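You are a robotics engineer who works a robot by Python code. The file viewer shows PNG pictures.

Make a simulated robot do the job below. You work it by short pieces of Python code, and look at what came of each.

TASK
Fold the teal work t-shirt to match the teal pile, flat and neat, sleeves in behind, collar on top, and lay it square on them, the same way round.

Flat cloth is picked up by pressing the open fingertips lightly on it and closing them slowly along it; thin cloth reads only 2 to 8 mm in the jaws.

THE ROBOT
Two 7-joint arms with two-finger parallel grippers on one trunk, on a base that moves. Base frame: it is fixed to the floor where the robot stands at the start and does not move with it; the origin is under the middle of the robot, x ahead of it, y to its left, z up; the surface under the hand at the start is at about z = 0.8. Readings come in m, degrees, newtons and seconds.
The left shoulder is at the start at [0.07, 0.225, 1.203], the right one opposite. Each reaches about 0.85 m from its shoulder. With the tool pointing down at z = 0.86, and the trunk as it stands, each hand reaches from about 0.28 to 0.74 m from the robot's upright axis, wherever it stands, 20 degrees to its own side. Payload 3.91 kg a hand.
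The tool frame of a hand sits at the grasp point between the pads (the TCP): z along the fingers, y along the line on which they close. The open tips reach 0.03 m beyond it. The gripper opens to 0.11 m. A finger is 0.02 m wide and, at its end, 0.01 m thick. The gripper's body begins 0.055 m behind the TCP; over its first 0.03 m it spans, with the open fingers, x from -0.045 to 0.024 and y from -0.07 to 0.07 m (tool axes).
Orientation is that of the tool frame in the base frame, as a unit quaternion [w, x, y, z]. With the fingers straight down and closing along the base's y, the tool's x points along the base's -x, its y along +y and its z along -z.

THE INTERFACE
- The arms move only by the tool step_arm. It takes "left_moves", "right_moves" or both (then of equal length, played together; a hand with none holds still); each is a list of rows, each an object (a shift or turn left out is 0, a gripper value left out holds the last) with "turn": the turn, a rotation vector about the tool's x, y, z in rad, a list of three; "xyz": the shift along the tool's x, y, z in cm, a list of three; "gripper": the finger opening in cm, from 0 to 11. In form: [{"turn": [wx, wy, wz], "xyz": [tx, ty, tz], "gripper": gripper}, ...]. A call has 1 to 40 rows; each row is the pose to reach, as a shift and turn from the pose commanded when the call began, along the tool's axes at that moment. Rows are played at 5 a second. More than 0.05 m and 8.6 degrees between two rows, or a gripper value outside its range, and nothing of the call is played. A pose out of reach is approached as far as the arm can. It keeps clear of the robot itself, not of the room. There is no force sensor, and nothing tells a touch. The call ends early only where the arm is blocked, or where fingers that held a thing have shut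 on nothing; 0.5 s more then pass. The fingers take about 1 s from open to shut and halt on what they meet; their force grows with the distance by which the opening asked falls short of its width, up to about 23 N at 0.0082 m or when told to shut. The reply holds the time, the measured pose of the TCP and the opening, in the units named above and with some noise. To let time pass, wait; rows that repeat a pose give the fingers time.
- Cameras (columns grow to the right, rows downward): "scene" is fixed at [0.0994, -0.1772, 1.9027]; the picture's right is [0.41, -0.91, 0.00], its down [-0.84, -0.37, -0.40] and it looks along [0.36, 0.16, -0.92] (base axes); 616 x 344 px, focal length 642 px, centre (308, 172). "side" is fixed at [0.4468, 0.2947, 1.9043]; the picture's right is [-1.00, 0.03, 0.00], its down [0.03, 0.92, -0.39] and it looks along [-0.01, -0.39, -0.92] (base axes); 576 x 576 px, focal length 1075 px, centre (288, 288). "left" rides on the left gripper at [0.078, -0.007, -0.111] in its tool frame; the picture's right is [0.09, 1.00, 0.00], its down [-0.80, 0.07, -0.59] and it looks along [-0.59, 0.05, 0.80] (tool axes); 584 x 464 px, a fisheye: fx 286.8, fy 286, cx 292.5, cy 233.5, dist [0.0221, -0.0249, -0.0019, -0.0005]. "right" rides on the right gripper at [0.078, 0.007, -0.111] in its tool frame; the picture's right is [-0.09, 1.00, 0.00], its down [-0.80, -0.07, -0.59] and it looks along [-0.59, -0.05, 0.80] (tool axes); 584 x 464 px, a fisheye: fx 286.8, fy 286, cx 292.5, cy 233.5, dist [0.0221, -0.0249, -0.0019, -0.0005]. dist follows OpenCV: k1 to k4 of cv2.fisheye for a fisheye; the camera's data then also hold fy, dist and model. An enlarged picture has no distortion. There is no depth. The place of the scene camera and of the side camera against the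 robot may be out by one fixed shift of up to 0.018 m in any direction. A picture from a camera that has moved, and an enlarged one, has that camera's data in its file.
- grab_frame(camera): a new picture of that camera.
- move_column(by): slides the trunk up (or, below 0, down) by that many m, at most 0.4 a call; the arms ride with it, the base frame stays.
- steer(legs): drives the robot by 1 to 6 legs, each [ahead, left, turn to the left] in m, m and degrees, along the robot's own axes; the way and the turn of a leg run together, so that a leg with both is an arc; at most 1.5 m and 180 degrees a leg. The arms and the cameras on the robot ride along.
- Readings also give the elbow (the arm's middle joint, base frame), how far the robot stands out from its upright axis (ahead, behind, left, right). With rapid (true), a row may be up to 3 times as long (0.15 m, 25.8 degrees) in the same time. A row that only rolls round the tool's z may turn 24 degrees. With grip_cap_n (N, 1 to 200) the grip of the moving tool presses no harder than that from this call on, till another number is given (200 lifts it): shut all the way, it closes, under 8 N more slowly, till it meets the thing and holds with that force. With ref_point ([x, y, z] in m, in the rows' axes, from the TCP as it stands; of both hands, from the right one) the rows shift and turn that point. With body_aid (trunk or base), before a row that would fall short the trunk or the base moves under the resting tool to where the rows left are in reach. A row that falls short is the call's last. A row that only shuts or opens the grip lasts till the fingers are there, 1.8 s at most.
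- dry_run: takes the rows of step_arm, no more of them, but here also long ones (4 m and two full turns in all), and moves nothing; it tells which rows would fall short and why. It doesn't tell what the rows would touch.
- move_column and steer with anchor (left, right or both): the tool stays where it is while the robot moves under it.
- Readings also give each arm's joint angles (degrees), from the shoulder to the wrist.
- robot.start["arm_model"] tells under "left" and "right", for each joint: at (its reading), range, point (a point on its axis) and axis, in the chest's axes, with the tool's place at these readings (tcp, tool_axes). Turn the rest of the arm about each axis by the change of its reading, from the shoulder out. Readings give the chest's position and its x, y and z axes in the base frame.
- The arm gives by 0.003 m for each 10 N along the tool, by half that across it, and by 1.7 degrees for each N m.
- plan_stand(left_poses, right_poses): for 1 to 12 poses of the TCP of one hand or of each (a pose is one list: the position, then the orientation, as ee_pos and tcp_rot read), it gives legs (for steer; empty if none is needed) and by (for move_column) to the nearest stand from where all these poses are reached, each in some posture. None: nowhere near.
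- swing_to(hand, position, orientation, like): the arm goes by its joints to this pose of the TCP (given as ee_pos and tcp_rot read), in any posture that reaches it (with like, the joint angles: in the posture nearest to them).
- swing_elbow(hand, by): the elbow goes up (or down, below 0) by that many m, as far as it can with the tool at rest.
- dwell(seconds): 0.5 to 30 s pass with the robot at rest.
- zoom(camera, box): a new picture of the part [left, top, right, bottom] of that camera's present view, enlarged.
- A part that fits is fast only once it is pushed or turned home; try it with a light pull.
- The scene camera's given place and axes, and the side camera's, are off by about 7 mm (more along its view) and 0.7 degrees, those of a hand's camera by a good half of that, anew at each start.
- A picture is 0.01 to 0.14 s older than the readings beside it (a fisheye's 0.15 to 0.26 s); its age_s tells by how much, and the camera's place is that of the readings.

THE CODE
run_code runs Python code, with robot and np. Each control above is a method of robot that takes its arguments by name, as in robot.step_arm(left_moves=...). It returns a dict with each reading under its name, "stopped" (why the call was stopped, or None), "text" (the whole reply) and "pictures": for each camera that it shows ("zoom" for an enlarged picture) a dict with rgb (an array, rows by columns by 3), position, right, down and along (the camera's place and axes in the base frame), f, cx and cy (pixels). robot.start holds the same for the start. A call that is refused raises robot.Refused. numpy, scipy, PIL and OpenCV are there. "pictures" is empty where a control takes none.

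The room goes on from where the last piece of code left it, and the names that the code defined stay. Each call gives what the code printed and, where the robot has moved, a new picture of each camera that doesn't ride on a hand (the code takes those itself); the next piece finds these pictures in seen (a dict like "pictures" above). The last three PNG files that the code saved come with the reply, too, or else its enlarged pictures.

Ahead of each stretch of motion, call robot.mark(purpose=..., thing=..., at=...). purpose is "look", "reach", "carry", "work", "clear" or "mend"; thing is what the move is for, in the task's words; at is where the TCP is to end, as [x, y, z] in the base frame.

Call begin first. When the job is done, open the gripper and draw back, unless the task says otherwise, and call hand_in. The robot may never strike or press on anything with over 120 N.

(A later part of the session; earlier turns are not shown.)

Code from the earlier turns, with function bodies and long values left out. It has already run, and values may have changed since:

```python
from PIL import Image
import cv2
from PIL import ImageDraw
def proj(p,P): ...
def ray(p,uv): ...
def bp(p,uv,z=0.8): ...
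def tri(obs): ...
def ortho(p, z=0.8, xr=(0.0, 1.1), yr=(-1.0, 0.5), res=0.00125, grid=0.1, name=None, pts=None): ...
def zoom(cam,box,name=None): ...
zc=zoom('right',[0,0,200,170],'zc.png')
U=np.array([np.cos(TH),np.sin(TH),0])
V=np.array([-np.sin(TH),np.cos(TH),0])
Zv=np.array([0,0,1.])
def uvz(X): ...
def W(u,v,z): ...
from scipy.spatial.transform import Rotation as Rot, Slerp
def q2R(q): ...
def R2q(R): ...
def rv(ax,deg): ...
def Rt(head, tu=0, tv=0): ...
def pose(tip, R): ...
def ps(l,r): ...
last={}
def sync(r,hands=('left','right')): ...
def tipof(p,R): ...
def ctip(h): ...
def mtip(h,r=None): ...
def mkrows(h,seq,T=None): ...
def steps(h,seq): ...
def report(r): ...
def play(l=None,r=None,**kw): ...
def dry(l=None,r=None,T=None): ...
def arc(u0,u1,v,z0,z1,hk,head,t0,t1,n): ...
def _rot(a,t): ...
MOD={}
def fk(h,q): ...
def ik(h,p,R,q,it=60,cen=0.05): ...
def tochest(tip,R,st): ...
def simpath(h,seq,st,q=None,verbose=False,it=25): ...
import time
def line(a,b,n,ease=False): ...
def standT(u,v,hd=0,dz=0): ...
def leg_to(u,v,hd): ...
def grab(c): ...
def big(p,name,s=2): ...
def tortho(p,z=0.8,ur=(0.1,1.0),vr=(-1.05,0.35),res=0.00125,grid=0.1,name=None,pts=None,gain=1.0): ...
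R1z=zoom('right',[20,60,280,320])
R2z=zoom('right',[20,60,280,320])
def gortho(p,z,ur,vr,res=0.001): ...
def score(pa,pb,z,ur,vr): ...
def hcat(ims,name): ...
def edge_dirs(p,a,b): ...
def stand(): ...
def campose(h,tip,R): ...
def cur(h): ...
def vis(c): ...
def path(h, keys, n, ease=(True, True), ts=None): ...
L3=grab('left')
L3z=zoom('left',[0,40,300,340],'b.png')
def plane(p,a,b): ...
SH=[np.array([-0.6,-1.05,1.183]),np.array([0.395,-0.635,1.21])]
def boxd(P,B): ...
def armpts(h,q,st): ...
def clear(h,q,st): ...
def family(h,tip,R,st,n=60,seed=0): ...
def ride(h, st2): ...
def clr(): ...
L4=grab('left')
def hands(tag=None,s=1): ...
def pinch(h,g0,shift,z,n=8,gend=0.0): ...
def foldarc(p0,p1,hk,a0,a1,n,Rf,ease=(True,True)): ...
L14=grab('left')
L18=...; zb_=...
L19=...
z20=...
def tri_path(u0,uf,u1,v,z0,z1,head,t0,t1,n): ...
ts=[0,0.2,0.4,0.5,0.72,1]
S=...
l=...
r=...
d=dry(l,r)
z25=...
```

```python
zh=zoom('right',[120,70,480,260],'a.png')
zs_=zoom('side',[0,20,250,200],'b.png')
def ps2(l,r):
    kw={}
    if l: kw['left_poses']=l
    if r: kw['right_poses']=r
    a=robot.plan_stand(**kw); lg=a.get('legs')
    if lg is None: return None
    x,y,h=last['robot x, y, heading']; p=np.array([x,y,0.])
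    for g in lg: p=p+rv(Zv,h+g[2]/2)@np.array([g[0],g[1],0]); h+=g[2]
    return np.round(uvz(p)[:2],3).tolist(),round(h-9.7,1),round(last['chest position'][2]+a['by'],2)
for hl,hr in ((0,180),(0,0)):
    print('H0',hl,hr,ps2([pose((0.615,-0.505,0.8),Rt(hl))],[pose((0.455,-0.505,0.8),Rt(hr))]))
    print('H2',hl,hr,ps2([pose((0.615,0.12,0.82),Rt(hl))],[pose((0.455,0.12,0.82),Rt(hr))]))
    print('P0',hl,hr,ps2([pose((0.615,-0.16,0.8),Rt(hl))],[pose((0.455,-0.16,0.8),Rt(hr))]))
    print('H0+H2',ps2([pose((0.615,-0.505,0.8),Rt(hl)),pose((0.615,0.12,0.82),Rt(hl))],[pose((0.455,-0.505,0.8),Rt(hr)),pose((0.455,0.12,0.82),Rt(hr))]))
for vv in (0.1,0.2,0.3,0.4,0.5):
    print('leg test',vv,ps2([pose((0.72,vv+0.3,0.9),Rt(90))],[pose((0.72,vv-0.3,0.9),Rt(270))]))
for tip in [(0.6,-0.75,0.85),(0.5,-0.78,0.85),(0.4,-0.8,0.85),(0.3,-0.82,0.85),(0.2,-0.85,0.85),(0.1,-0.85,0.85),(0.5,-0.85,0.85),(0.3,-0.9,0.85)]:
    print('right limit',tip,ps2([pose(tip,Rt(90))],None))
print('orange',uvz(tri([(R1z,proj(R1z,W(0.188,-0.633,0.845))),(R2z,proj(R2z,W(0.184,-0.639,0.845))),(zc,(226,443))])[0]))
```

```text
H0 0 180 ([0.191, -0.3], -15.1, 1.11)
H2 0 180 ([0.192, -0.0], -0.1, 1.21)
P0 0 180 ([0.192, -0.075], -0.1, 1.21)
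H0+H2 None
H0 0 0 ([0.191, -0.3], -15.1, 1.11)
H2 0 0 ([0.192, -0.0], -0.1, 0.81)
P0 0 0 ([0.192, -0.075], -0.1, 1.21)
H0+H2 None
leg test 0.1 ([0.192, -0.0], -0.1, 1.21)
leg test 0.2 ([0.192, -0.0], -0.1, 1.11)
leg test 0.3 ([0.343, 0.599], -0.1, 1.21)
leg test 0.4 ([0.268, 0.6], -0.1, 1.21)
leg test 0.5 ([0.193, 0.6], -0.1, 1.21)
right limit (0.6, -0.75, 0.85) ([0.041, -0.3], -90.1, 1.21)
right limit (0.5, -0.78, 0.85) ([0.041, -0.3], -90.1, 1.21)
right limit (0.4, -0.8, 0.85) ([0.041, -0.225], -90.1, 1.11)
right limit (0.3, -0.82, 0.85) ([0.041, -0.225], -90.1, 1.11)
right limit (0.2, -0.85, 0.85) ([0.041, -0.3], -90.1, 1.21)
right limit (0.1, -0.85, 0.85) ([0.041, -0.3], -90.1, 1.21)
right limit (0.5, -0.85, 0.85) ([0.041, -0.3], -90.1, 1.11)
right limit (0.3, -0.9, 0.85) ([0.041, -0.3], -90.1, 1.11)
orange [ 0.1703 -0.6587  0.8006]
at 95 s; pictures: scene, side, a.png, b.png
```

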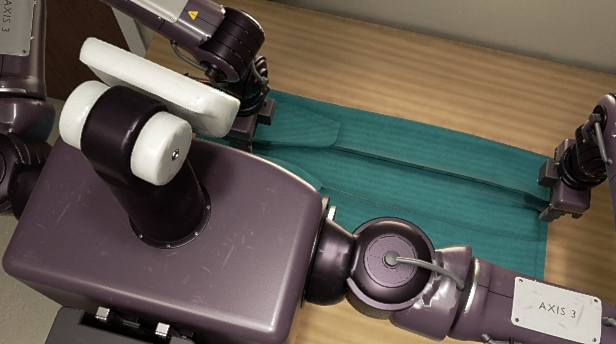

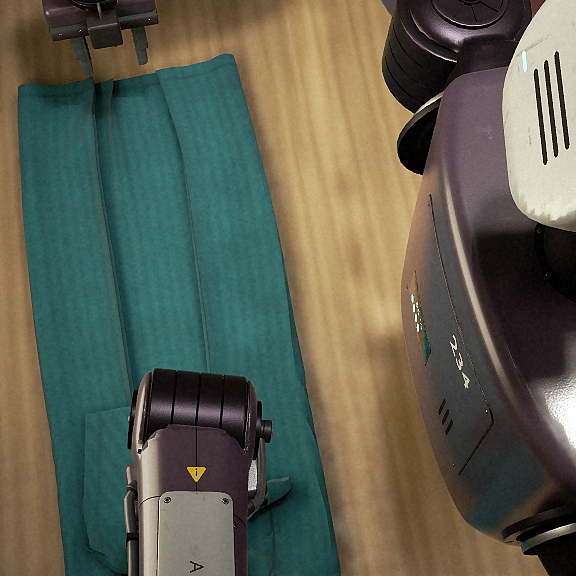

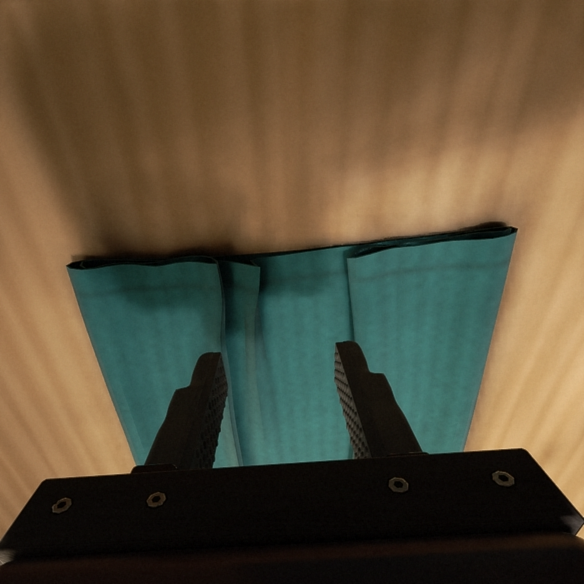

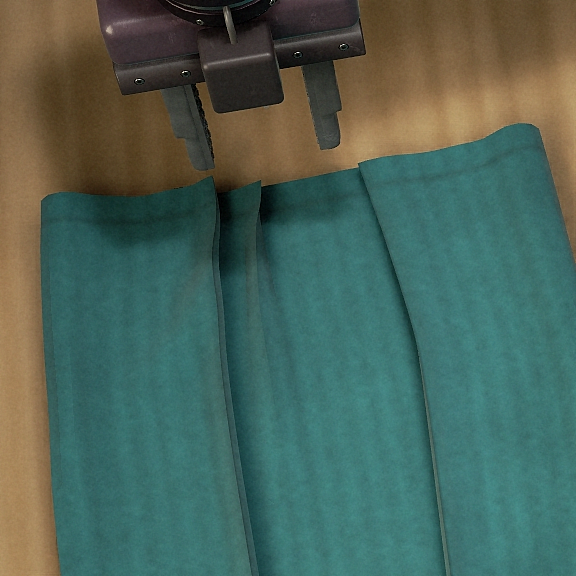

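```python
def ik7(h,p,R,q,ez,it=40,w=0.15):
    # like ik, with a soft aim for the elbow height (chest frame)
    m=MOD[h]; lo,hi=m['lim'][:,0]+0.05,m['lim'][:,1]-0.05; q=np.clip(q,lo,hi)
    for k in range(it):
        P,Rr,pts,axs=fk(h,q)
        e=np.r_[p-P,0.25*Rot.from_matrix(R@Rr.T).as_rotvec()]
        J=np.vstack([np.cross(axs,P-pts).T,0.25*axs.T])
        Je=np.zeros(7); Je[:3]=np.cross(axs[:3],pts[3]-pts[:3])[:,2]
        free=np.ones(7)
        for _ in range(3):
            Jf=J*free; Ji=Jf.T@np.linalg.inv(Jf@Jf.T+1e-4*np.eye(6)); N=np.diag(free)-Ji@Jf
            jn=Je@N; g=jn*(ez-pts[3][2])/(jn@jn+2e-3)*0.5*(k<it-6)
            gm=np.abs(g).max()
            if gm>0.12: g*=0.12/gm
            dq=Ji@e+g
            bad=((q<=lo+1e-9)&(dq<0))|((q>=hi-1e-9)&(dq>0))
            if not (bad&(free>0)).any(): break
            free[bad]=0
        n=np.abs(dq).max()
        if n>0.25: dq*=0.25/n
        q=np.clip(q+dq,lo,hi)
    P,Rr,pts,axs=fk(h,q)
    return q,np.linalg.norm(p-P)+np.degrees(Rot.from_matrix(R@Rr.T).magnitude())/300
def Rl(head,tilt,az): return rv(Zv,az)@Rt(head,tilt)
TB=[np.array([0.196,-1.0,0.7]),np.array([0.9,0.31,0.802])]; TR=[np.array([-0.35,-1.0,0.0]),np.array([0.2,-0.6,0.815])]; PB=[np.array([0.25,-0.975,0.8]),np.array([0.6,-0.69,0.837])]
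def room(h,q,st):
    P,rad,el=armpts(h,q,st)
    sh_=(boxd(P,SH)-rad).min(); n=-2
    lowc=min((boxd(P[:n],B)-rad[:n]).min() for B in (TB,TR,PB)); wall=min((P[:,1]+0.995-rad).min(),(0.89-P[:,0]-rad).min())
    return sh_,lowc,wall,el
def mutual(ql,qr,st):
    A,ra,_=armpts('left',ql,st); B,rb,_=armpts('right',qr,st)
    return float((np.linalg.norm(A[:,None]-B[None],axis=-1)-ra[:,None]-rb[None]).min())
QH={h:np.radians(robot.start[h+'_joint angles']) for h in ('left','right')}
def runp(h,seq,st,q,ez=0.0,first=60):
    out=[]
    for i,(tip,R,g) in enumerate(seq):
        p,Rc=tochest(tip,R,st); q,e=ik7(h,p,Rc,q,ez,it=first if i==0 else 20); out.append((q.copy(),e))
    return out
def laypath(v,head,az0,az1,t1):
    return [((0.585-0.295*s,v,1.145-0.29*s),Rl(head,100+(t1-100)*s,az0+(az1-az0)*s),None) for s in np.linspace(0,1,6)]
def seeds(h,tip,R,st):
    out=[]
    for q5,q6,q7 in [(0,0,-140),(0,0,-60),(0,0,0),(0,0,60),(0,0,140)]:
        q=QH[h].copy(); q[:4]=np.radians([90,40,-90,70]); q[4:]=np.radians([q5,q6,q7])
        p,Rc=tochest(tip,R,st); q,e=ik7(h,p,Rc,q,0.0,it=50)
        if e<0.004 and not any(np.abs(q-o).max()<0.3 for o in out): out.append(q)
    return out
for st in [(0.0,-0.30,-35,1.02),(0.05,-0.30,-45,1.02),(-0.03,-0.31,-25,1.02)]:
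    print('STAND',st)
    for h,v,heads,az in (('right',-0.912,(90,270),(-22,-22)),('left',-0.752,(90,),(-35,-30))):
        for hd in heads:
            seq=laypath(v,hd,az[0],az[1],50)
            for q in seeds(h,seq[0][0],seq[0][1],st):
                o=runp(h,seq,st,q)
                print(' ',h,hd)
                for q,e in o[::1 if 0 else 2]+[o[-1]]:
                    a=room(h,q,st); print('     ',np.round(np.degrees(q)).astype(int),'e %.3f shelf %.3f low %.3f wall %.3f'%(e,a[0],a[1],a[2]),np.round(a[3],2))
```

```text
STAND (0.0, -0.3, -35, 1.02)
  right 90
      [ 107   38 -104   73    4  -21 -169] e 0.000 shelf 0.018 low 0.144 wall 0.069 [ 0.03 -0.8   1.09]
      [ 101   62  -92   99  -20  -22 -169] e 0.000 shelf 0.058 low 0.135 wall 0.069 [-0.09 -0.82  1.05]
      [  86   78  -78  111  -41  -16 -168] e 0.000 shelf 0.088 low 0.058 wall 0.060 [-0.17 -0.81  1.02]
      [  85   85  -79  114  -47  -11 -168] e 0.000 shelf 0.088 low 0.041 wall 0.055 [-0.2  -0.79  1.02]
  right 90
      [ 88  38 -72  73  -2 -21 169] e 0.000 shelf 0.018 low 0.128 wall 0.069 [ 0.04 -0.8   1.02]
      [ 60  52 -37  98 -34 -30 169] e 0.000 shelf 0.061 low 0.046 wall 0.069 [-0.06 -0.81  0.94]
      [ 32  42   5 107 -74 -38 169] e 0.000 shelf 0.105 low -0.046 wall 0.060 [-0.08 -0.77  0.84]
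      [ 22  44  13 109 -81 -34 169] e 0.012 shelf 0.122 low -0.058 wall 0.052 [-0.11 -0.75  0.83]
  right 270
      [ 88  38 -73  73  -2 -21 -10] e 0.000 shelf 0.018 low 0.130 wall 0.037 [ 0.04 -0.8   1.02]
      [ 88  61 -76  99 -24 -23   5] e 0.000 shelf 0.061 low 0.130 wall 0.037 [-0.09 -0.82  1.02]
      [ 86  78 -78 111 -41 -16  12] e 0.000 shelf 0.088 low 0.058 wall 0.031 [-0.17 -0.81  1.02]
      [ 85  85 -79 114 -47 -11  12] e 0.000 shelf 0.088 low 0.041 wall 0.025 [-0.2  -0.79  1.02]
  left 90
      [ 89  13 -79  80  19 -64 -28] e 0.000 shelf 0.022 low 0.143 wall 0.237 [ 0.46 -0.28  1.02]
      [ 88  -2 -67  82 -72 -84  49] e 0.000 shelf 0.061 low 0.135 wall 0.236 [ 0.42 -0.35  1.02]
      [  65  -10  -72   89    5 -104  -21] e 0.000 shelf 0.105 low 0.027 wall 0.234 [ 0.37 -0.37  0.9 ]
      [  69  -20  -89   78   57 -112  -55] e 0.000 shelf 0.131 low 0.041 wall 0.225 [ 0.33 -0.4   0.92]
STAND (0.05, -0.3, -45, 1.02)
  right 90
      [ 105   31 -101   73    5  -19 -169] e 0.000 shelf 0.018 low 0.147 wall 0.069 [ 0.03 -0.79  1.09]
      [ 100   54  -92   99  -19  -19 -169] e 0.000 shelf 0.054 low 0.135 wall 0.069 [-0.09 -0.8   1.05]
      [  90   70  -82  110  -39  -13 -169] e 0.000 shelf 0.084 low 0.058 wall 0.060 [-0.17 -0.79  1.02]
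      [  98   77  -95  113  -44   -8 -169] e 0.000 shelf 0.075 low 0.041 wall 0.055 [-0.2  -0.77  1.03]
  right 90
      [ 87  30 -72  73  -3 -19 169] e 0.000 shelf 0.018 low 0.126 wall 0.069 [ 0.04 -0.79  1.02]
      [ 64  45 -43  97 -34 -27 169] e 0.000 shelf 0.061 low 0.049 wall 0.069 [-0.06 -0.8   0.94]
      [ 39  41  -7 106 -71 -33 169] e 0.000 shelf 0.105 low -0.033 wall 0.060 [-0.09 -0.76  0.86]
      [ 31  43   1 107 -81 -31 169] e 0.006 shelf 0.131 low -0.047 wall 0.053 [-0.11 -0.74  0.84]
  right 270
      [ 88  30 -73  73  -2 -19 -10] e 0.000 shelf 0.018 low 0.130 wall 0.037 [ 0.04 -0.79  1.02]
      [ 88  54 -76  98 -23 -21   5] e 0.000 shelf 0.061 low 0.130 wall 0.037 [-0.09 -0.81  1.02]
      [ 88  70 -79 110 -40 -13  10] e 0.000 shelf 0.088 low 0.058 wall 0.031 [-0.17 -0.79  1.02]
      [ 88  76 -83 112 -46  -9   9] e 0.000 shelf 0.088 low 0.041 wall 0.025 [-0.2  -0.77  1.02]
  left 90
      [ 89  24 -83  94  39 -76 -45] e 0.000 shelf 0.022 low 0.143 wall 0.237 [ 0.53 -0.32  1.02]
      [  90   11  -91   99   48 -104  -46] e 0.000 shelf 0.061 low 0.135 wall 0.236 [ 0.5  -0.37  1.02]
      [  66   -3  -74   97    6 -112  -16] e 0.011 shelf 0.108 low 0.028 wall 0.232 [ 0.43 -0.41  0.9 ]
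      [  58  -10  -74   92    6 -112  -13] e 0.022 shelf 0.140 low -0.008 wall 0.223 [ 0.39 -0.42  0.87]
STAND (-0.03, -0.31, -25, 1.02)
  right 90
      [ 111   50 -109   78    4  -25 -169] e 0.000 shelf 0.016 low 0.138 wall 0.069 [ 0.02 -0.82  1.09]
      [ 102   74  -92  104  -22  -25 -169] e 0.000 shelf 0.061 low 0.134 wall 0.069 [-0.09 -0.84  1.04]
      [  85   90  -77  116  -41  -17 -165] e 0.000 shelf 0.084 low 0.058 wall 0.060 [-0.17 -0.82  1.02]
      [  92   97  -87  119  -47  -13 -166] e 0.000 shelf 0.087 low 0.041 wall 0.055 [-0.2  -0.81  1.02]
  right 90
      [ 86  50 -71  78  -2 -25 169] e 0.000 shelf 0.018 low 0.124 wall 0.069 [ 0.04 -0.83  1.01]
      [ 46  59 -20 102 -36 -33 169] e 0.000 shelf 0.061 low 0.032 wall 0.069 [-0.05 -0.83  0.92]
      [ 23  39  22 111 -81 -42 169] e 0.003 shelf 0.107 low -0.070 wall 0.060 [-0.05 -0.77  0.82]
      [  7  45  30 114 -81 -34 169] e 0.020 shelf 0.112 low -0.070 wall 0.050 [-0.11 -0.76  0.82]
  right 270
      [ 88  50 -74  78  -2 -24  -9] e 0.000 shelf 0.018 low 0.130 wall 0.037 [ 0.03 -0.83  1.02]
      [ 86  73 -74 103 -25 -26   7] e 0.000 shelf 0.061 low 0.130 wall 0.037 [-0.09 -0.84  1.02]
      [ 83  90 -74 116 -41 -17  15] e 0.000 shelf 0.084 low 0.058 wall 0.031 [-0.17 -0.82  1.02]
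      [ 92  97 -86 119 -47 -12  14] e 0.000 shelf 0.087 low 0.041 wall 0.025 [-0.2  -0.81  1.02]
  left 90
      [ 89   0 -77  67  14 -54 -25] e 0.000 shelf 0.022 low 0.143 wall 0.237 [ 0.39 -0.28  1.02]
      [ 89  -5 -73  79 -40 -76  22] e 0.000 shelf 0.061 low 0.135 wall 0.236 [ 0.38 -0.3   1.02]
      [ 74 -20 -64  74 -81 -83  55] e 0.031 shelf 0.117 low 0.049 wall 0.239 [ 0.32 -0.36  0.96]
      [ 69 -20 -69  76 -81 -79  61] e 0.070 shelf 0.165 low 0.003 wall 0.244 [ 0.31 -0.35  0.93]
at 95 s; pictures: none, as the robot has not moved
```

```python
qL=np.radians(last['left_joint angles']); qR=np.radians(last['right_joint angles'])
def evalpose(st,Lp,Rp,ql,qr,verbose=False):
    ol=runp('left',Lp,st,ql); orr=runp('right',Rp,st,qr)
    e=max(max(a[1] for a in ol),max(a[1] for a in orr))
    rs=[room('right',a[0],st) for a in orr]; mu=min(mutual(a[0],b[0],st) for a,b in zip(ol,orr))
    return e,min(a[0] for a in rs),mu,ol,orr
uL,uR=0.612,0.46
for st in [(0.11,-0.085,-60,1.213),(0.11,-0.12,-60,1.213),(0.09,-0.14,-65,1.213),(0.13,-0.12,-50,1.213),(0.11,-0.085,-60,1.13),(0.13,-0.08,-50,1.13),(0.07,-0.16,-70,1.213)]:
    for hr in (180,):
        Lp=[((uL,-0.505,0.80),Rt(0),None),((uL,-0.40,0.93),Rt(0),None),((uL,-0.30,1.03),Rt(0,0,-10),None),((uL,-0.2,1.11),Rt(0,0,-20),None)]
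        Rp=[((uR,-0.505,0.80),Rt(hr,5),None),((uR,-0.40,0.93),Rt(hr,5),None),((uR,-0.30,1.03),Rt(hr,5,-10),None),((uR,-0.2,1.11),Rt(hr,5,-20),None)]
        q0=QH['left'].copy(); q0[6]=0; q1=QH['right'].copy(); q1[6]=np.radians(90)
        e,s,mu,ol,orr=evalpose(st,Lp,Rp,q0,q1)
        print(st,hr,'shelf %.3f mutual %.3f'%(s,mu),'eL',[round(a[1],3) for a in ol],'eR',[round(a[1],3) for a in orr],np.round(np.degrees(ol[0][0])).astype(int),np.round(np.degrees(orr[0][0])).astype(int),np.round(np.degrees(orr[-1][0])).astype(int))
def wallview(p,vv=-0.9,name='a.png'):
    us=np.arange(0.7,-0.6,-0.002); zs=np.arange(1.35,0.75,-0.002); A,B=np.meshgrid(us,zs)
    uv=proj(p,A[...,None]*U+vv*V+B[...,None]*Zv).astype(np.float32)
    im=np.clip(cv2.remap(p['rgb'],uv[...,0],uv[...,1],cv2.INTER_CUBIC)*1.6,0,255).astype(np.uint8); I=Image.fromarray(im); D=ImageDraw.Draw(I,'RGBA')
    for u in np.arange(-0.5,0.7,0.1): c=(0.7-u)/0.002; D.line([(c,0),(c,300)],fill=(255,255,255,50)); D.text((c,0),'%.1f'%u,fill=(255,255,0,255))
    for z in np.arange(0.8,1.35,0.1): c=(1.35-z)/0.002; D.line([(0,c),(650,c)],fill=(255,255,255,50)); D.text((0,c),'%.1f'%z,fill=(255,255,0,255))
    return I
ims=[wallview(p,-0.99) for p in (L14,L18,L19,L3,L3z,zb_)]
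I=Image.new('RGB',(1300,900))
for i,m in enumerate(ims): I.paste(m,((i%2)*650,(i//2)*300))
I.save('a.png')
```

```text
(0.11, -0.085, -60, 1.213) 180 shelf 0.090 mutual 0.040 eL [np.float64(0.0), np.float64(0.0), np.float64(0.0), np.float64(0.109)] eR [np.float64(0.0), np.float64(0.0), np.float64(0.012), np.float64(0.082)] [  92   18 -128   53  -60   23   11] [  92  -14 -127   54  -54   22  105] [138 -20 -83  91 -81  27 145]
(0.11, -0.12, -60, 1.213) 180 shelf 0.062 mutual 0.015 eL [np.float64(0.0), np.float64(0.0), np.float64(0.014), np.float64(0.147)] eR [np.float64(0.0), np.float64(0.0), np.float64(0.029), np.float64(0.104)] [  92   27 -121   64  -63   15   10] [  92  -14 -123   59  -56   17  108] [139 -20 -79  93 -81  27 149]
(0.09, -0.14, -65, 1.213) 180 shelf 0.067 mutual -0.006 eL [np.float64(0.0), np.float64(0.0), np.float64(0.081), np.float64(0.221)] eR [np.float64(0.012), np.float64(0.018), np.float64(0.077), np.float64(0.15)] [  92   41 -119   72  -64   10    7] [ 70 -20 -82  39 -77 -22  78] [136 -20 -75  94 -81  24 147]
(0.13, -0.12, -50, 1.213) 180 shelf -0.000 mutual 0.042 eL [np.float64(0.0), np.float64(0.0), np.float64(0.0), np.float64(0.059)] eR [np.float64(0.0), np.float64(0.0), np.float64(0.0), np.float64(0.054)] [  92    7 -128   53  -60   23   11] [  91    7 -117   78  -60    5  112] [143 -20 -85  93 -81  35 155]
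(0.11, -0.085, -60, 1.13) 180 shelf 0.088 mutual 0.035 eL [np.float64(0.0), np.float64(0.0), np.float64(0.004), np.float64(0.139)] eR [np.float64(0.0), np.float64(0.0), np.float64(0.008), np.float64(0.069)] [  92   24 -103   53  -81    9    0] [  90   -8 -100   53  -77    6   92] [154 -20 -83  82 -81  42 138]
(0.13, -0.08, -50, 1.13) 180 shelf 0.036 mutual 0.051 eL [np.float64(0.0), np.float64(0.0), np.float64(0.0), np.float64(0.044)] eR [np.float64(0.0), np.float64(0.0), np.float64(0.0), np.float64(0.022)] [  91   -1 -110   31  -81   18   -7] [ 90  14 -98  75 -78   1 102] [160 -20 -93  82 -81  51 141]
(0.07, -0.16, -70, 1.213) 180 shelf 0.042 mutual -0.028 eL [np.float64(0.0), np.float64(0.0), np.float64(0.144), np.float64(0.0)] eR [np.float64(0.063), np.float64(0.068), np.float64(0.129), np.float64(0.198)] [  93   55 -118   78  -65    7    5] [ 64 -20 -78  44 -77 -29  76] [135 -20 -70  96 -81  22 144]
at 95 s; pictures: a.png
```

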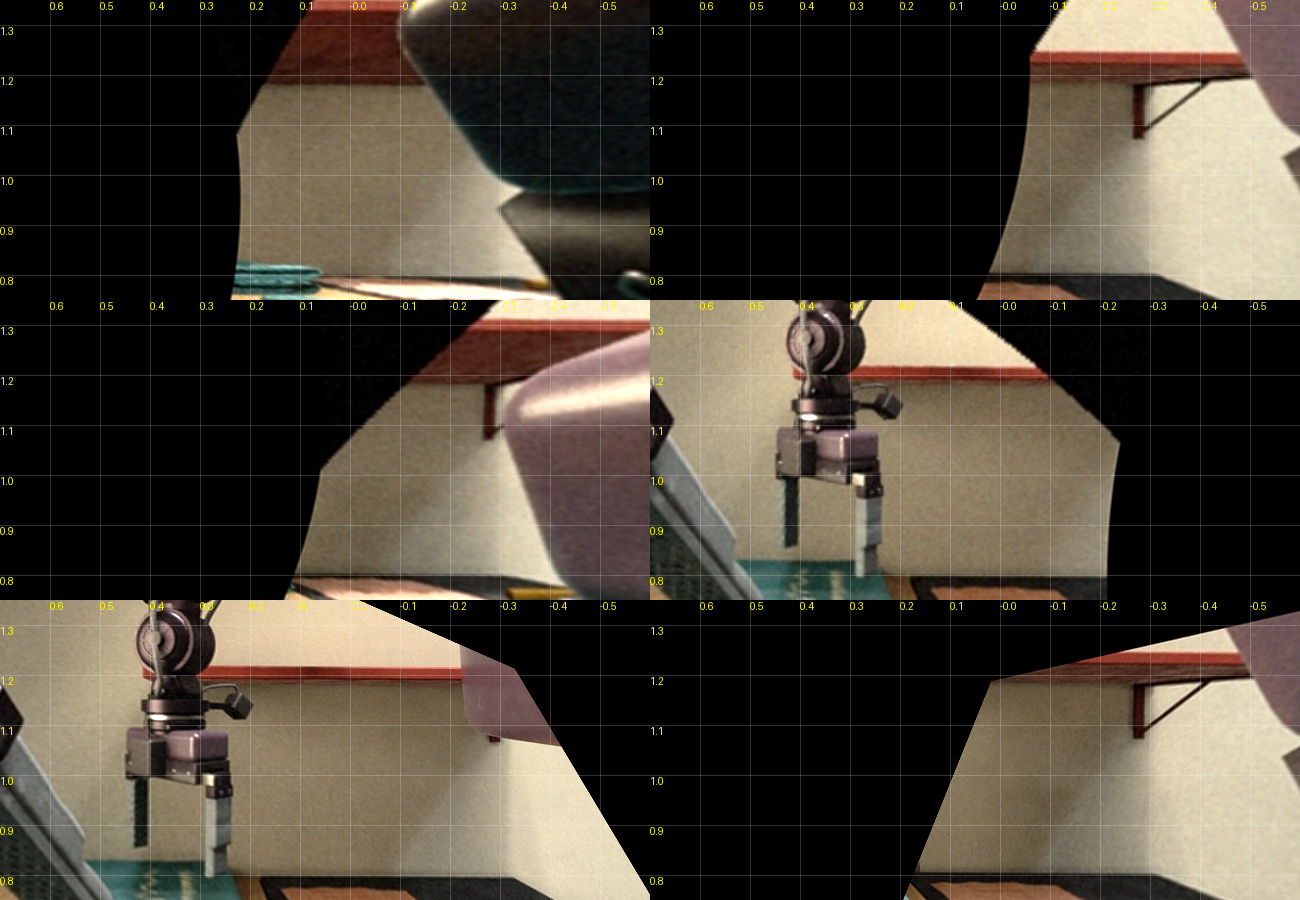

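```python
def best(h,tip,head,st,tus,tvs,q7s=(-60,30,120)):
    out=[]
    for tu in tus:
        for tv in tvs:
            R=Rt(head,tu,tv); p,Rc=tochest(tip,R,st); ok=False
            for q7 in q7s:
                q=QH[h].copy(); q[6]=np.radians(q7); q,e=ik7(h,p,Rc,q,0.02,it=28)
                if e<0.003: ok=True; break
            out.append('#' if ok else '.')
        out.append(' ')
    return ''.join(out)
tus=(0,15,30); tvs=(-40,-20,0,20)
pts=[(-0.505,0.80),(-0.40,0.92),(-0.30,1.01),(-0.19,1.10),(-0.08,1.01),(0.02,0.91),(0.11,0.82),(-0.16,0.80)]
t0=time.time()
for st in [(0.125,-0.08,-52,1.213),(0.13,-0.05,-15,1.213),(0.13,-0.02,0,1.213)]:
    print('STAND',st)
    for v,z in (pts[:4] if st[2]<-30 else pts[1:]):
        print('  %.2f %.2f'%(v,z),'L0',best('left',(uL,v,z),0,st,tus,tvs,(0,)),'| R180',best('right',(uR,v,z),180,st,tus,tvs,(130,)),'| R0',best('right',(uR,v,z),0,st,tus,tvs,(-30,)))
print(time.time()-t0)
```

```text
STAND (0.125, -0.08, -52, 1.213)
  -0.51 0.80 L0 ###. ###. ###.  | R180 #### #### ####  | R0 #### #### #### 
  -0.40 0.92 L0 #### #### ####  | R180 .### .### ####  | R0 .### .### #### 
  -0.30 1.01 L0 #### #### .###  | R180 ..## .### .###  | R0 ..## .### .### 
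  -0.19 1.10 L0 #... .... ....  | R180 ..## ..## .###  | R0 ..## ..## .### 
STAND (0.13, -0.05, -15, 1.213)
  -0.40 0.92 L0 ##.. ##.. ##..  | R180 #### .### .###  | R0 #### #### #### 
  -0.30 1.01 L0 ##.. ###. ###.  | R180 .### ..## ....  | R0 #### #### #... 
  -0.19 1.10 L0 ###. ###. ####  | R180 #### ...# ....  | R0 #### #### ##.. 
  -0.08 1.01 L0 #### #### ####  | R180 .... .... ....  | R0 .### .### .### 
  0.02 0.91 L0 #### #### ####  | R180 .... .... ....  | R0 ..## ..## ...# 
  0.11 0.82 L0 #### #### ####  | R180 ...# ...# ...#  | R0 ...# ...# ..## 
  -0.16 0.80 L0 #### #### ####  | R180 ..## ..## ..##  | R0 .### .### .### 
STAND (0.13, -0.02, 0, 1.213)
  -0.40 0.92 L0 .... .... ....  | R180 ...# ..## ...#  | R0 ...# ..## ...# 
  -0.30 1.01 L0 #... #... ##..  | R180 .##. .... ....  | R0 ###. .... .... 
  -0.19 1.10 L0 ##.. ##.. ###.  | R180 ...# .... ....  | R0 #### ##.. #... 
  -0.08 1.01 L0 ###. ###. ###.  | R180 .... .... ....  | R0 #### .##. .#.. 
  0.02 0.91 L0 #### #### ####  | R180 .... .... ....  | R0 .### ..## ..## 
  0.11 0.82 L0 #### #### ####  | R180 ...# ...# ...#  | R0 ..## ..## ...# 
  -0.16 0.80 L0 ###. ###. ####  | R180 ..## ..## ..##  | R0 #### #### .### 
4.595751762390137
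at 95 s; pictures: none, as the robot has not moved
```

```python
tus=(5,20); tvs=(-30,-15,0,15,30)
pts=[(-0.33,0.985),(-0.26,1.05),(-0.19,1.10),(-0.08,1.01),(0.02,0.91),(0.105,0.82),(0.17,0.82),(-0.16,0.80)]
for st in [(0.08,-0.03,0,1.213),(0.08,-0.03,-8,1.213),(0.13,-0.03,5,1.213),(0.10,-0.03,-5,1.28),(0.04,0.0,-10,1.213)]:
    print('STAND',st)
    for v,z in pts:
        print('  %.2f %.2f'%(v,z),'L0',best('left',(uL,v,z),0,st,(0,15),tvs,(0,)),'| R0',best('right',(uR,v,z),0,st,tus,tvs,(-30,)))
print('A')
for st in [(0.125,-0.08,-52,1.213),(0.13,-0.09,-48,1.213),(0.125,-0.10,-54,1.213)]:
    print('STAND',st)
    for v,z in [(-0.505,0.8),(-0.33,0.985),(-0.26,1.05),(-0.22,1.08)]:
        print('  %.2f %.2f'%(v,z),'L0',best('left',(uL,v,z),0,st,(0,15),tvs,(0,)),'| R0',best('right',(uR,v,z),0,st,tus,tvs,(-60,)))
```

```text
STAND (0.08, -0.03, 0, 1.213)
  -0.33 0.98 L0 ..... #....  | R0 ##### #.### 
  -0.26 1.05 L0 #.... #....  | R0 ##### #..## 
  -0.19 1.10 L0 ##... ##...  | R0 ##### ##### 
  -0.08 1.01 L0 ###.. ####.  | R0 ##### ##### 
  0.02 0.91 L0 ####. #####  | R0 .#### .#### 
  0.10 0.82 L0 ##### #####  | R0 ..### ..### 
  0.17 0.82 L0 ##### #####  | R0 ...## ...## 
  -0.16 0.80 L0 ##... ###..  | R0 ##### ##### 
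STAND (0.08, -0.03, -8, 1.213)
  -0.33 0.98 L0 #.... #....  | R0 ##### ##### 
  -0.26 1.05 L0 ##... ##...  | R0 ##### ##### 
  -0.19 1.10 L0 ##... ###..  | R0 ##### ##### 
  -0.08 1.01 L0 ####. ####.  | R0 ##### ##### 
  0.02 0.91 L0 ##### #####  | R0 ..### ..### 
  0.10 0.82 L0 ##### #####  | R0 ..### ...## 
  0.17 0.82 L0 ##### #####  | R0 ...## ...## 
  -0.16 0.80 L0 ###.. ###..  | R0 ##### ##### 
STAND (0.13, -0.03, 5, 1.213)
  -0.33 0.98 L0 ..... .....  | R0 ..... ....# 
  -0.26 1.05 L0 #.... #....  | R0 #.... ..... 
  -0.19 1.10 L0 ##... ##...  | R0 ###.. #.... 
  -0.08 1.01 L0 ###.. ####.  | R0 ####. ##... 
  0.02 0.91 L0 ####. #####  | R0 .#### .#### 
  0.10 0.82 L0 ##### #####  | R0 ..### ..### 
  0.17 0.82 L0 ##### #####  | R0 ..### ...## 
  -0.16 0.80 L0 ##... ###..  | R0 ##### ##### 
STAND (0.1, -0.03, -5, 1.28)
  -0.33 0.98 L0 #.... #....  | R0 ##### ##### 
  -0.26 1.05 L0 ##... ##...  | R0 ##### #...# 
  -0.19 1.10 L0 ###.. ###..  | R0 ##### ###.. 
  -0.08 1.01 L0 ####. ####.  | R0 ##### ##### 
  0.02 0.91 L0 ##### #####  | R0 .#### ..### 
  0.10 0.82 L0 ##### #####  | R0 ..### ..### 
  0.17 0.82 L0 ##### #####  | R0 ...## ..### 
  -0.16 0.80 L0 ###.. ####.  | R0 ##### ##### 
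STAND (0.04, 0.0, -10, 1.213)
  -0.33 0.98 L0 ..... #....  | R0 ##### ##### 
  -0.26 1.05 L0 #.... ##...  | R0 ##### ##### 
  -0.19 1.10 L0 ##... ##...  | R0 ##### ##### 
  -0.08 1.01 L0 ###.. ####.  | R0 ##### ##### 
  0.02 0.91 L0 ####. #####  | R0 .#### .#### 
  0.10 0.82 L0 ##### #####  | R0 ..### ..### 
  0.17 0.82 L0 ##### #####  | R0 ...## ...## 
  -0.16 0.80 L0 ##... ####.  | R0 ##### ##### 
A
STAND (0.125, -0.08, -52, 1.213)
  -0.51 0.80 L0 ###.. ###..  | R0 ##### ##### 
  -0.33 0.98 L0 ####. ####.  | R0 .#### ##### 
  -0.26 1.05 L0 ####. ####.  | R0 .#### .#### 
  -0.22 1.08 L0 ###.. .###.  | R0 ..### .#### 
STAND (0.13, -0.09, -48, 1.213)
  -0.51 0.80 L0 ###.. ###..  | R0 ##### ##### 
  -0.33 0.98 L0 ####. ####.  | R0 .#### ##### 
  -0.26 1.05 L0 ####. ####.  | R0 .#### .#### 
  -0.22 1.08 L0 ####. ####.  | R0 ..### .#### 
STAND (0.125, -0.1, -54, 1.213)
  -0.51 0.80 L0 ###.. ###..  | R0 ##### ##### 
  -0.33 0.98 L0 ####. ####.  | R0 .#### .#### 
  -0.26 1.05 L0 ###.. ####.  | R0 ..### .#### 
  -0.22 1.08 L0 ..... .....  | R0 ..### .####
at 95 s; pictures: none, as the robot has not moved
```

```python
for q in [(250,200),(320,205),(235,265),(329,270)]:
    d=ray(L4,q); t=(-0.012-L4['position']@U)/(d@U); print(q,uvz(L4['position']+t*d))
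uL,uR=0.616,0.454
A=(0.122,-0.082,-52); s4=A+(1.213,)
l=[ride('left',s4),((0.5,-0.42,0.89),Rt(20),None),((uL,-0.505,0.85),Rt(0),None),((uL,-0.505,0.8),Rt(0),None),((uL,-0.40,0.92),Rt(0,0,-8),None),((uL,-0.3,1.0),Rt(0,0,-16),None),((uL,-0.235,1.06),Rt(0,0,-22),None)]
r=[cur('right'),((0.49,-0.5,0.88),Rt(315,5),None),((uR,-0.505,0.85),Rt(0,10),None),((uR,-0.505,0.8),Rt(0,10),None),((uR,-0.40,0.92),Rt(0,13),None),((uR,-0.3,1.0),Rt(0,16),None),((uR,-0.235,1.06),Rt(0,18),None)]
e,s,mu,ol,orr=evalpose(s4,l,r,qL,qR)
print(e,s,mu); 
for a,b in zip(ol,orr): print(np.round(np.degrees(a[0])).astype(int),round(a[1],3),np.round(np.degrees(b[0])).astype(int),round(b[1],3),np.round(room('right',b[0],s4)[3],2),round(mutual(a[0],b[0],s4),3))
print(dry(l,r,standT(*A)))
for tip in [(0.615,-0.505,0.8)]:
    print(ps2([pose(tip,Rt(0))],None), ps2([pose((0.68,-0.48,0.8),Rt(0))],None),ps2([pose((0.75,-0.35,0.8),Rt(0))],None),ps2([pose((0.85,-0.2,0.85),Rt(0))],None))
```

```text
(250, 200) [-0.012   0.0729  0.477 ]
(320, 205) [-0.012  -0.0761  0.4766]
(235, 265) [-0.012   0.0724  0.6783]
(329, 270) [-0.012  -0.0749  0.6758]
0.003793466899819755 0.019473557369061603 -0.04231186554544083
[ 97  19 -99 121 -81   0 102] 0.0 [  90  -20 -109   27  -81   17   -4] 0.004 [ 0.25 -0.42  1.21] 0.005
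[  93   24 -101   88  -81    4   46] 0.0 [  90    2 -100   61  -77    5  -37] 0.0 [ 0.18 -0.51  1.21] -0.042
[  92    3 -121   38  -71   26    0] 0.0 [  91   14 -106   78  -65    2  -76] 0.0 [ 0.13 -0.54  1.21] 0.029
[  93   -1 -144   43  -49   39   19] 0.0 [  91   10 -118   76  -54    5  -73] 0.0 [ 0.15 -0.53  1.21] 0.029
[ 91  41 -92  87 -81   0   8] 0.0 [ 90  12 -91  95 -78  -7 -60] 0.0 [ 0.14 -0.54  1.21] 0.039
[104  67 -93 114 -81   6  11] 0.0 [101   3 -86 104 -81  -1 -40] 0.0 [ 0.17 -0.5   1.27] 0.053
[ 150   82 -128  125  -81   17    7] 0.0 [112  -5 -82 104 -81   7 -29] 0.0 [ 0.19 -0.46  1.33] 0.063
left hand would fall short: row 2 (row 2: the arm would meet the other arm; short by 0.051 m and 5.0 degrees; another posture of the arm reaches the last pose; with body_aid the robot looks for a place from which the rows are in reach)
right hand would fall short: row 2 (row 2: the arm would meet the other arm; short by 0.013 m and 12.0 degrees; the last pose is in reach with the trunk moved by -0.25 m; with body_aid the robot looks for a place from which the rows are in reach)
([0.191, -0.3], -15.1, 1.11) ([0.191, -0.3], -15.1, 1.11) ([0.191, -0.3], -15.1, 1.11) ([0.191, -0.3], -15.1, 1.11)
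at 95 s; pictures: scene, side
```

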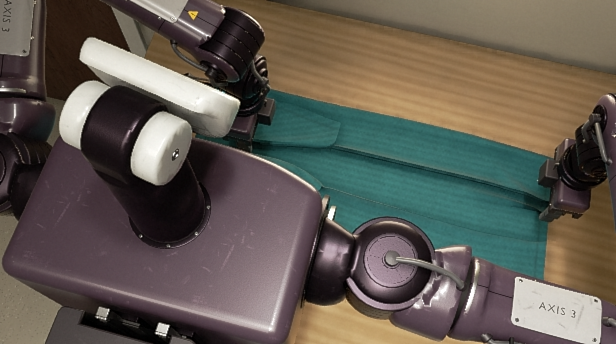

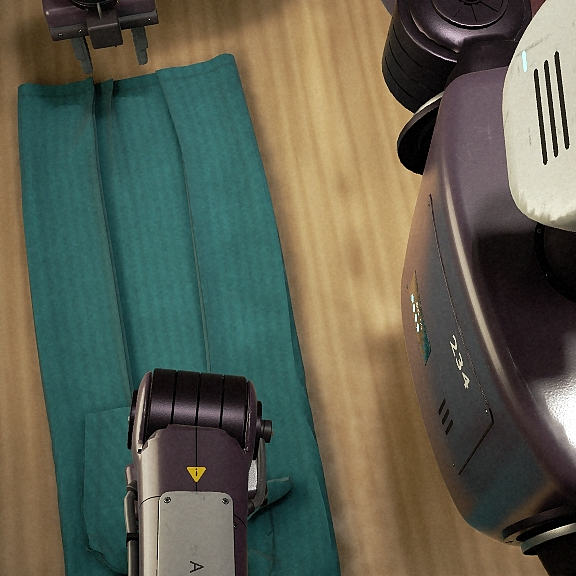

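```python
A=(0.13,-0.078,-52); M=(0.148,-0.025,-40)
lpre=((0.70,0.215,0.89),Rt(52),5.0); rpre=((uR,-0.50,0.865),Rt(0,10),5.5)
l=path('left',[lpre],14); r=path('right',[rpre],14)
print(steps('left',l),steps('right',r),dry(l,r))
st0=stand(); ol=runp('left',l,st0,qL); orr=runp('right',r,st0,qR)
print([round(room('right',b[0],st0)[0],3) for b in orr],[round(b[1],3) for b in orr])
ql,qr=ol[-1][0],orr[-1][0]
sts=[tuple(np.array(st0[:3])*(1-s)+np.array(M)*s)+(1.213,) for s in np.linspace(0.2,1,5)]+[tuple(np.array(M)*(1-s)+np.array(A)*s)+(1.213,) for s in (0.5,1)]
for s4 in sts:
    qr,e=runp('right',[rpre],s4,qr,first=25)[0]; a=room('right',qr,s4)
    print(np.round(s4,2),round(e,3),round(a[0],3),np.round(a[3],3),round(mutual(ql,qr,s4),3),np.round(armpts('left',ql,s4)[0][-2],3),round(room('left',ql,s4)[2],3))
```

```text
(np.float64(0.021513527332384), np.float64(3.1446821687966224)) (np.float64(0.0074193803114558044), np.float64(7.473985950617349)) every row is in reach
[np.float64(0.036), np.float64(0.036), np.float64(0.036), np.float64(0.037), np.float64(0.039), np.float64(0.041), np.float64(0.044), np.float64(0.047), np.float64(0.05), np.float64(0.054), np.float64(0.059), np.float64(0.063), np.float64(0.067), np.float64(0.068)] [np.float64(0.0), np.float64(0.0), np.float64(0.0), np.float64(0.0), np.float64(0.0), np.float64(0.0), np.float64(0.0), np.float64(0.0), np.float64(0.0), np.float64(0.0), np.float64(0.0), np.float64(0.0), np.float64(0.0), np.float64(0.0)]
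[ 0.18 -0.01 -8.08  1.21] 0.0 0.038 [ 0.124 -0.522  1.213] 0.3 [0.716 0.137 0.9  ] 0.091
[  0.17  -0.01 -16.06   1.21] 0.0 0.019 [ 0.126 -0.541  1.21 ] 0.3 [0.722 0.057 0.9  ] 0.078
[  0.17  -0.02 -24.04   1.21] 0.0 0.011 [ 0.128 -0.549  1.213] 0.3 [ 0.717 -0.025  0.9  ] 0.077
[  0.16  -0.02 -32.02   1.21] 0.0 0.014 [ 0.127 -0.546  1.213] 0.3 [ 0.702 -0.106  0.9  ] 0.088
[  0.15  -0.02 -40.     1.21] 0.0 0.026 [ 0.125 -0.534  1.213] 0.265 [ 0.676 -0.186  0.9  ] 0.111
[  0.14  -0.05 -46.     1.21] 0.0 0.019 [ 0.126 -0.541  1.213] 0.181 [ 0.647 -0.267  0.9  ] 0.138
[  0.13  -0.08 -52.     1.21] 0.0 0.018 [ 0.126 -0.542  1.213] 0.098 [ 0.613 -0.345  0.9  ] 0.172
at 95 s; pictures: scene, side
```

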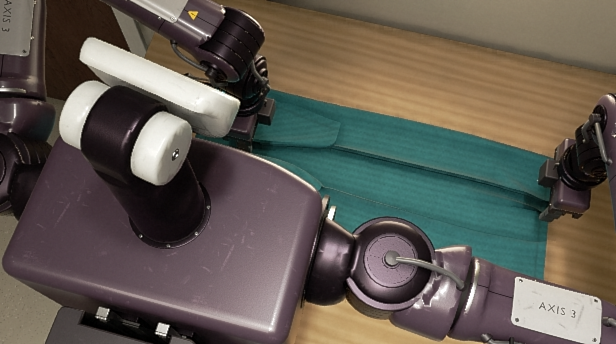

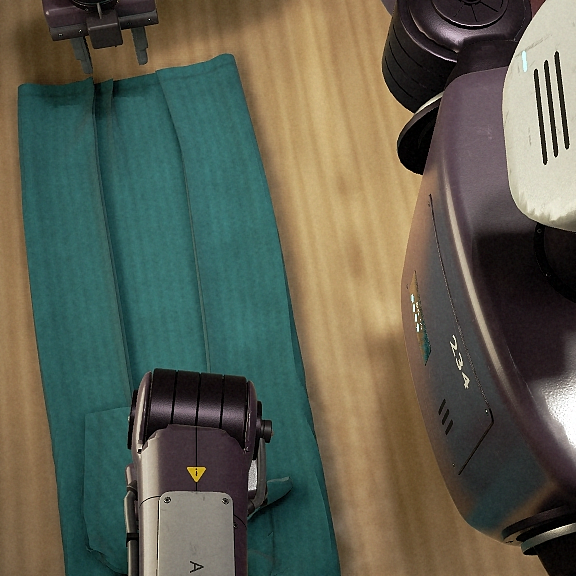

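```python
print('tip',[np.round(a,4) for a in (uvz(tri([(z20,(276,370)),(z25,(165,360))])[0]),tri([(z20,(276,370)),(z25,(165,360))])[1])])
print('apex',[np.round(a,4) for a in (uvz(tri([(z20,(192,200)),(z25,(280,277))])[0]),tri([(z20,(192,200)),(z25,(280,277))])[1])])
print('shoulder corner',uvz(tri([(z20,(82,380)),(z25,(84,92))])[0]))
z26=zoom('left',[160,60,440,280],'a.png')
hcat([tortho(z20,0.815,(0.38,0.58),(-0.13,0.16),0.0005,0.02,gain=1.6),tortho(z26,0.815,(0.38,0.58),(-0.13,0.16),0.0005,0.02,gain=1.9)],'b.png')
```

```text
tip [array([0.4374, 0.0066, 0.8267]), array([0.0036, 0.0036])]
apex [array([0.5213, 0.0627, 0.7813]), array([0.001, 0.001])]
shoulder corner [0.4012 0.1479 0.7956]
at 95 s; pictures: a.png, b.png
```

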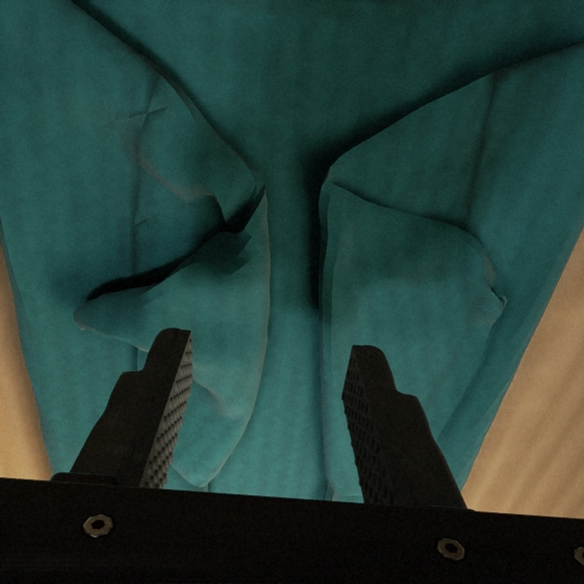

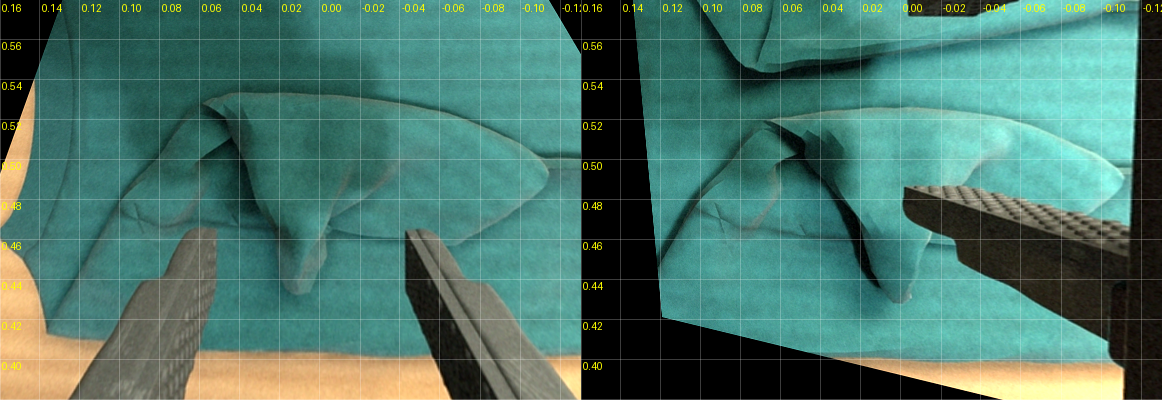

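```python
robot.mark(purpose='work',thing='teal work t-shirt: pat the near sleeve flat',at=[float(a) for a in W(0.474,0.018,0.838)])
l=path('left',[((0.478,0.02,0.84),Rt(84),2.6),((0.474,0.018,0.808),Rt(84),2.6)],9,ts=[0,0.55,1])
print(steps('left',l),dry(l,None))
res=play(l,None)
z27=zoom('left',[160,60,440,280],'a.png')
robot.mark(purpose='reach',thing='teal work t-shirt: both hem corners',at=[float(a) for a in W(uL,-0.505,0.83)])
lpre=((0.70,0.215,0.89),Rt(52),5.5); rpre=((0.515,-0.50,0.868),Rt(0,12),5.5)
l=path('left',[((0.476,0.02,0.835),Rt(84),2.6),((0.54,0.075,0.88),Rt(75),4.0),lpre],16,ts=[0,0.15,0.45,1]); r=path('right',[rpre],16)
d=dry(l,r); print(steps('left',l),steps('right',r),d)
if d.startswith('every'):
    res=play(l,r); clr()
    z28=zoom('side',[40,380,350,576],'b.png')
    L28,R28=hands(s=1.3)
```

```text
(np.float64(0.02224249927056448), np.float64(1.6195304147440466)) every row is in reach
t 96.5 stopped None base [0.1892, 0.032, 9.6] chest z 1.2119
  left tip [0.4742 0.0184 0.807 ] err mm [ 0.2  0.4 -1. ] grip 0.0261 q [96.8, 9.7, -119.6, 121.2, -61.8, -8.5, 101.8] elbow [0.5594 0.2574 1.238 ]
  right tip [ 0.5351 -0.4904  0.8848] err mm [ 0.1 -0.4 -0.2] grip 0.0498 q [93.9, 95.3, -99.4, 106.7, -84.7, -2.1, 10.8] elbow [ 0.25   -0.5256  1.208 ]
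(np.float64(0.030339146406760577), np.float64(2.9658284977434017)) (np.float64(0.0024357682090638973), np.float64(6.4273785518984665)) every row is in reach
t 101.0 stopped None base [0.1892, 0.032, 9.6] chest z 1.213
  left tip [0.6998 0.2159 0.8891] err mm [-0.2  0.9 -0.9] grip 0.054 q [111.4, 37.6, -126.4, 95.7, -65.6, 14.5, 18.2] elbow [0.4965 0.394  1.292 ]
  right tip [ 0.5152 -0.5005  0.8674] err mm [ 0.2 -0.5 -0.6] grip 0.0558 q [85.5, 110.6, -98.2, 116.1, -65.8, -4.9, -86.6] elbow [ 0.171  -0.5131  1.217 ]
  shelf clearance right 0.048 stand [ 0.192 -0.    -0.1    1.213]
at 101 s; pictures: scene, side, a.png, b.png, h.png
```

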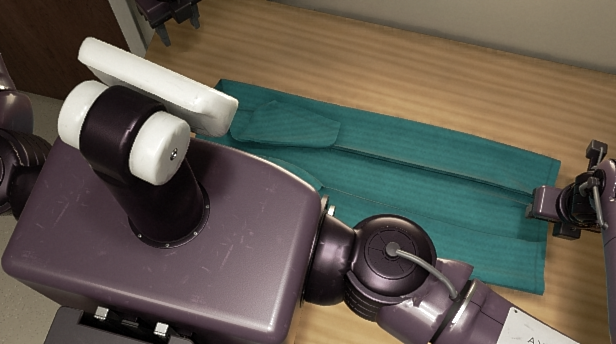

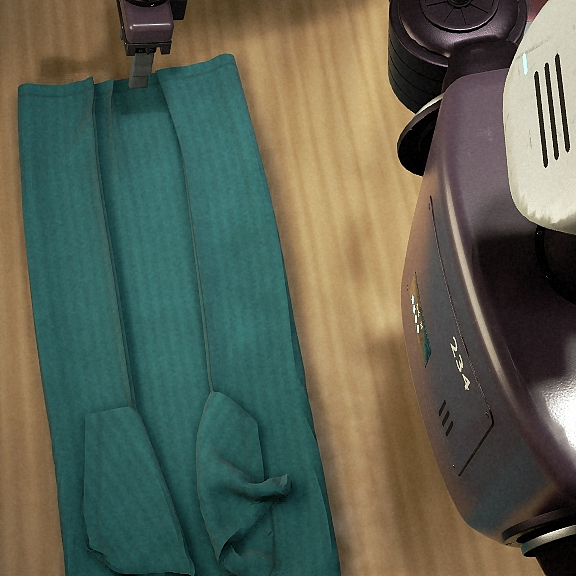

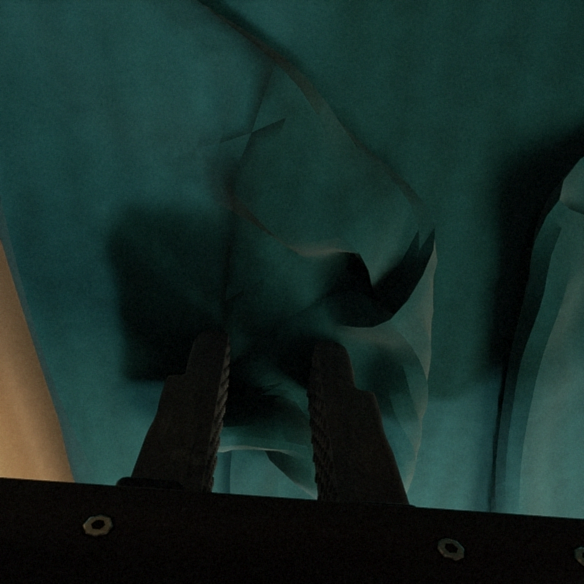

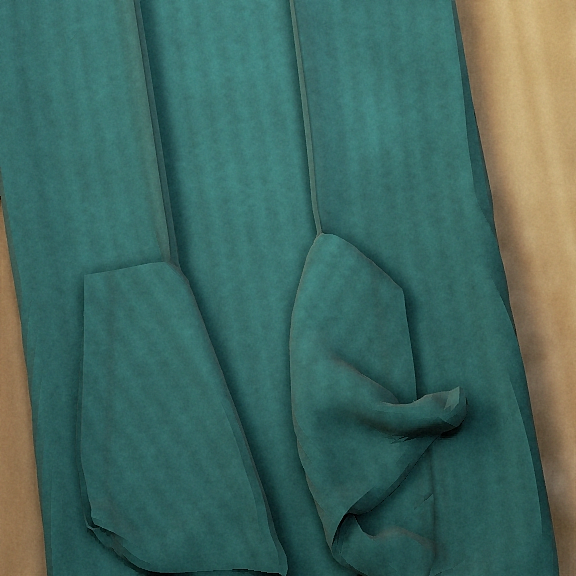

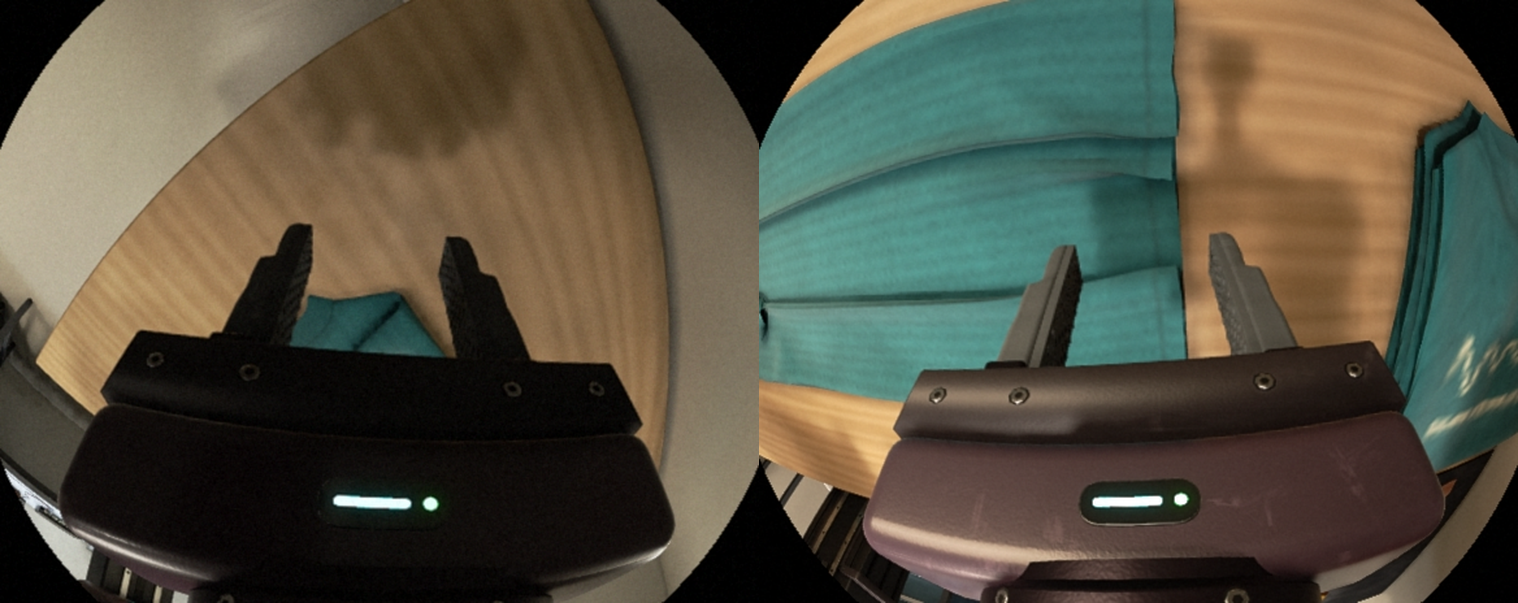

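```python
z29=zoom('right',[0,200,70,270],'a.png')
d_=ray(z28,(460,400)); 
# height scale along the side camera's ray through the nub (its v is 0.02 out)
pp=dict(z28); pp['position']=z28['position']+0.02*V-0.002*U
I=Image.fromarray(np.clip(z29['rgb']*1.5,0,255).astype(np.uint8)); D=ImageDraw.Draw(I)
for zz in (0.80,0.81,0.82,0.83,0.84):
    for q in [(462,395),(340,520),(280,565)]:
        c=proj(z29,bp(pp,q,zz)); D.ellipse([c[0]-2,c[1]-2,c[0]+2,c[1]+2],outline=(255,255,0))
I.save('a.png')
z30=zoom('right',[440,40,584,380],'b.png')
```

```text
at 101 s; pictures: a.png, b.png
```

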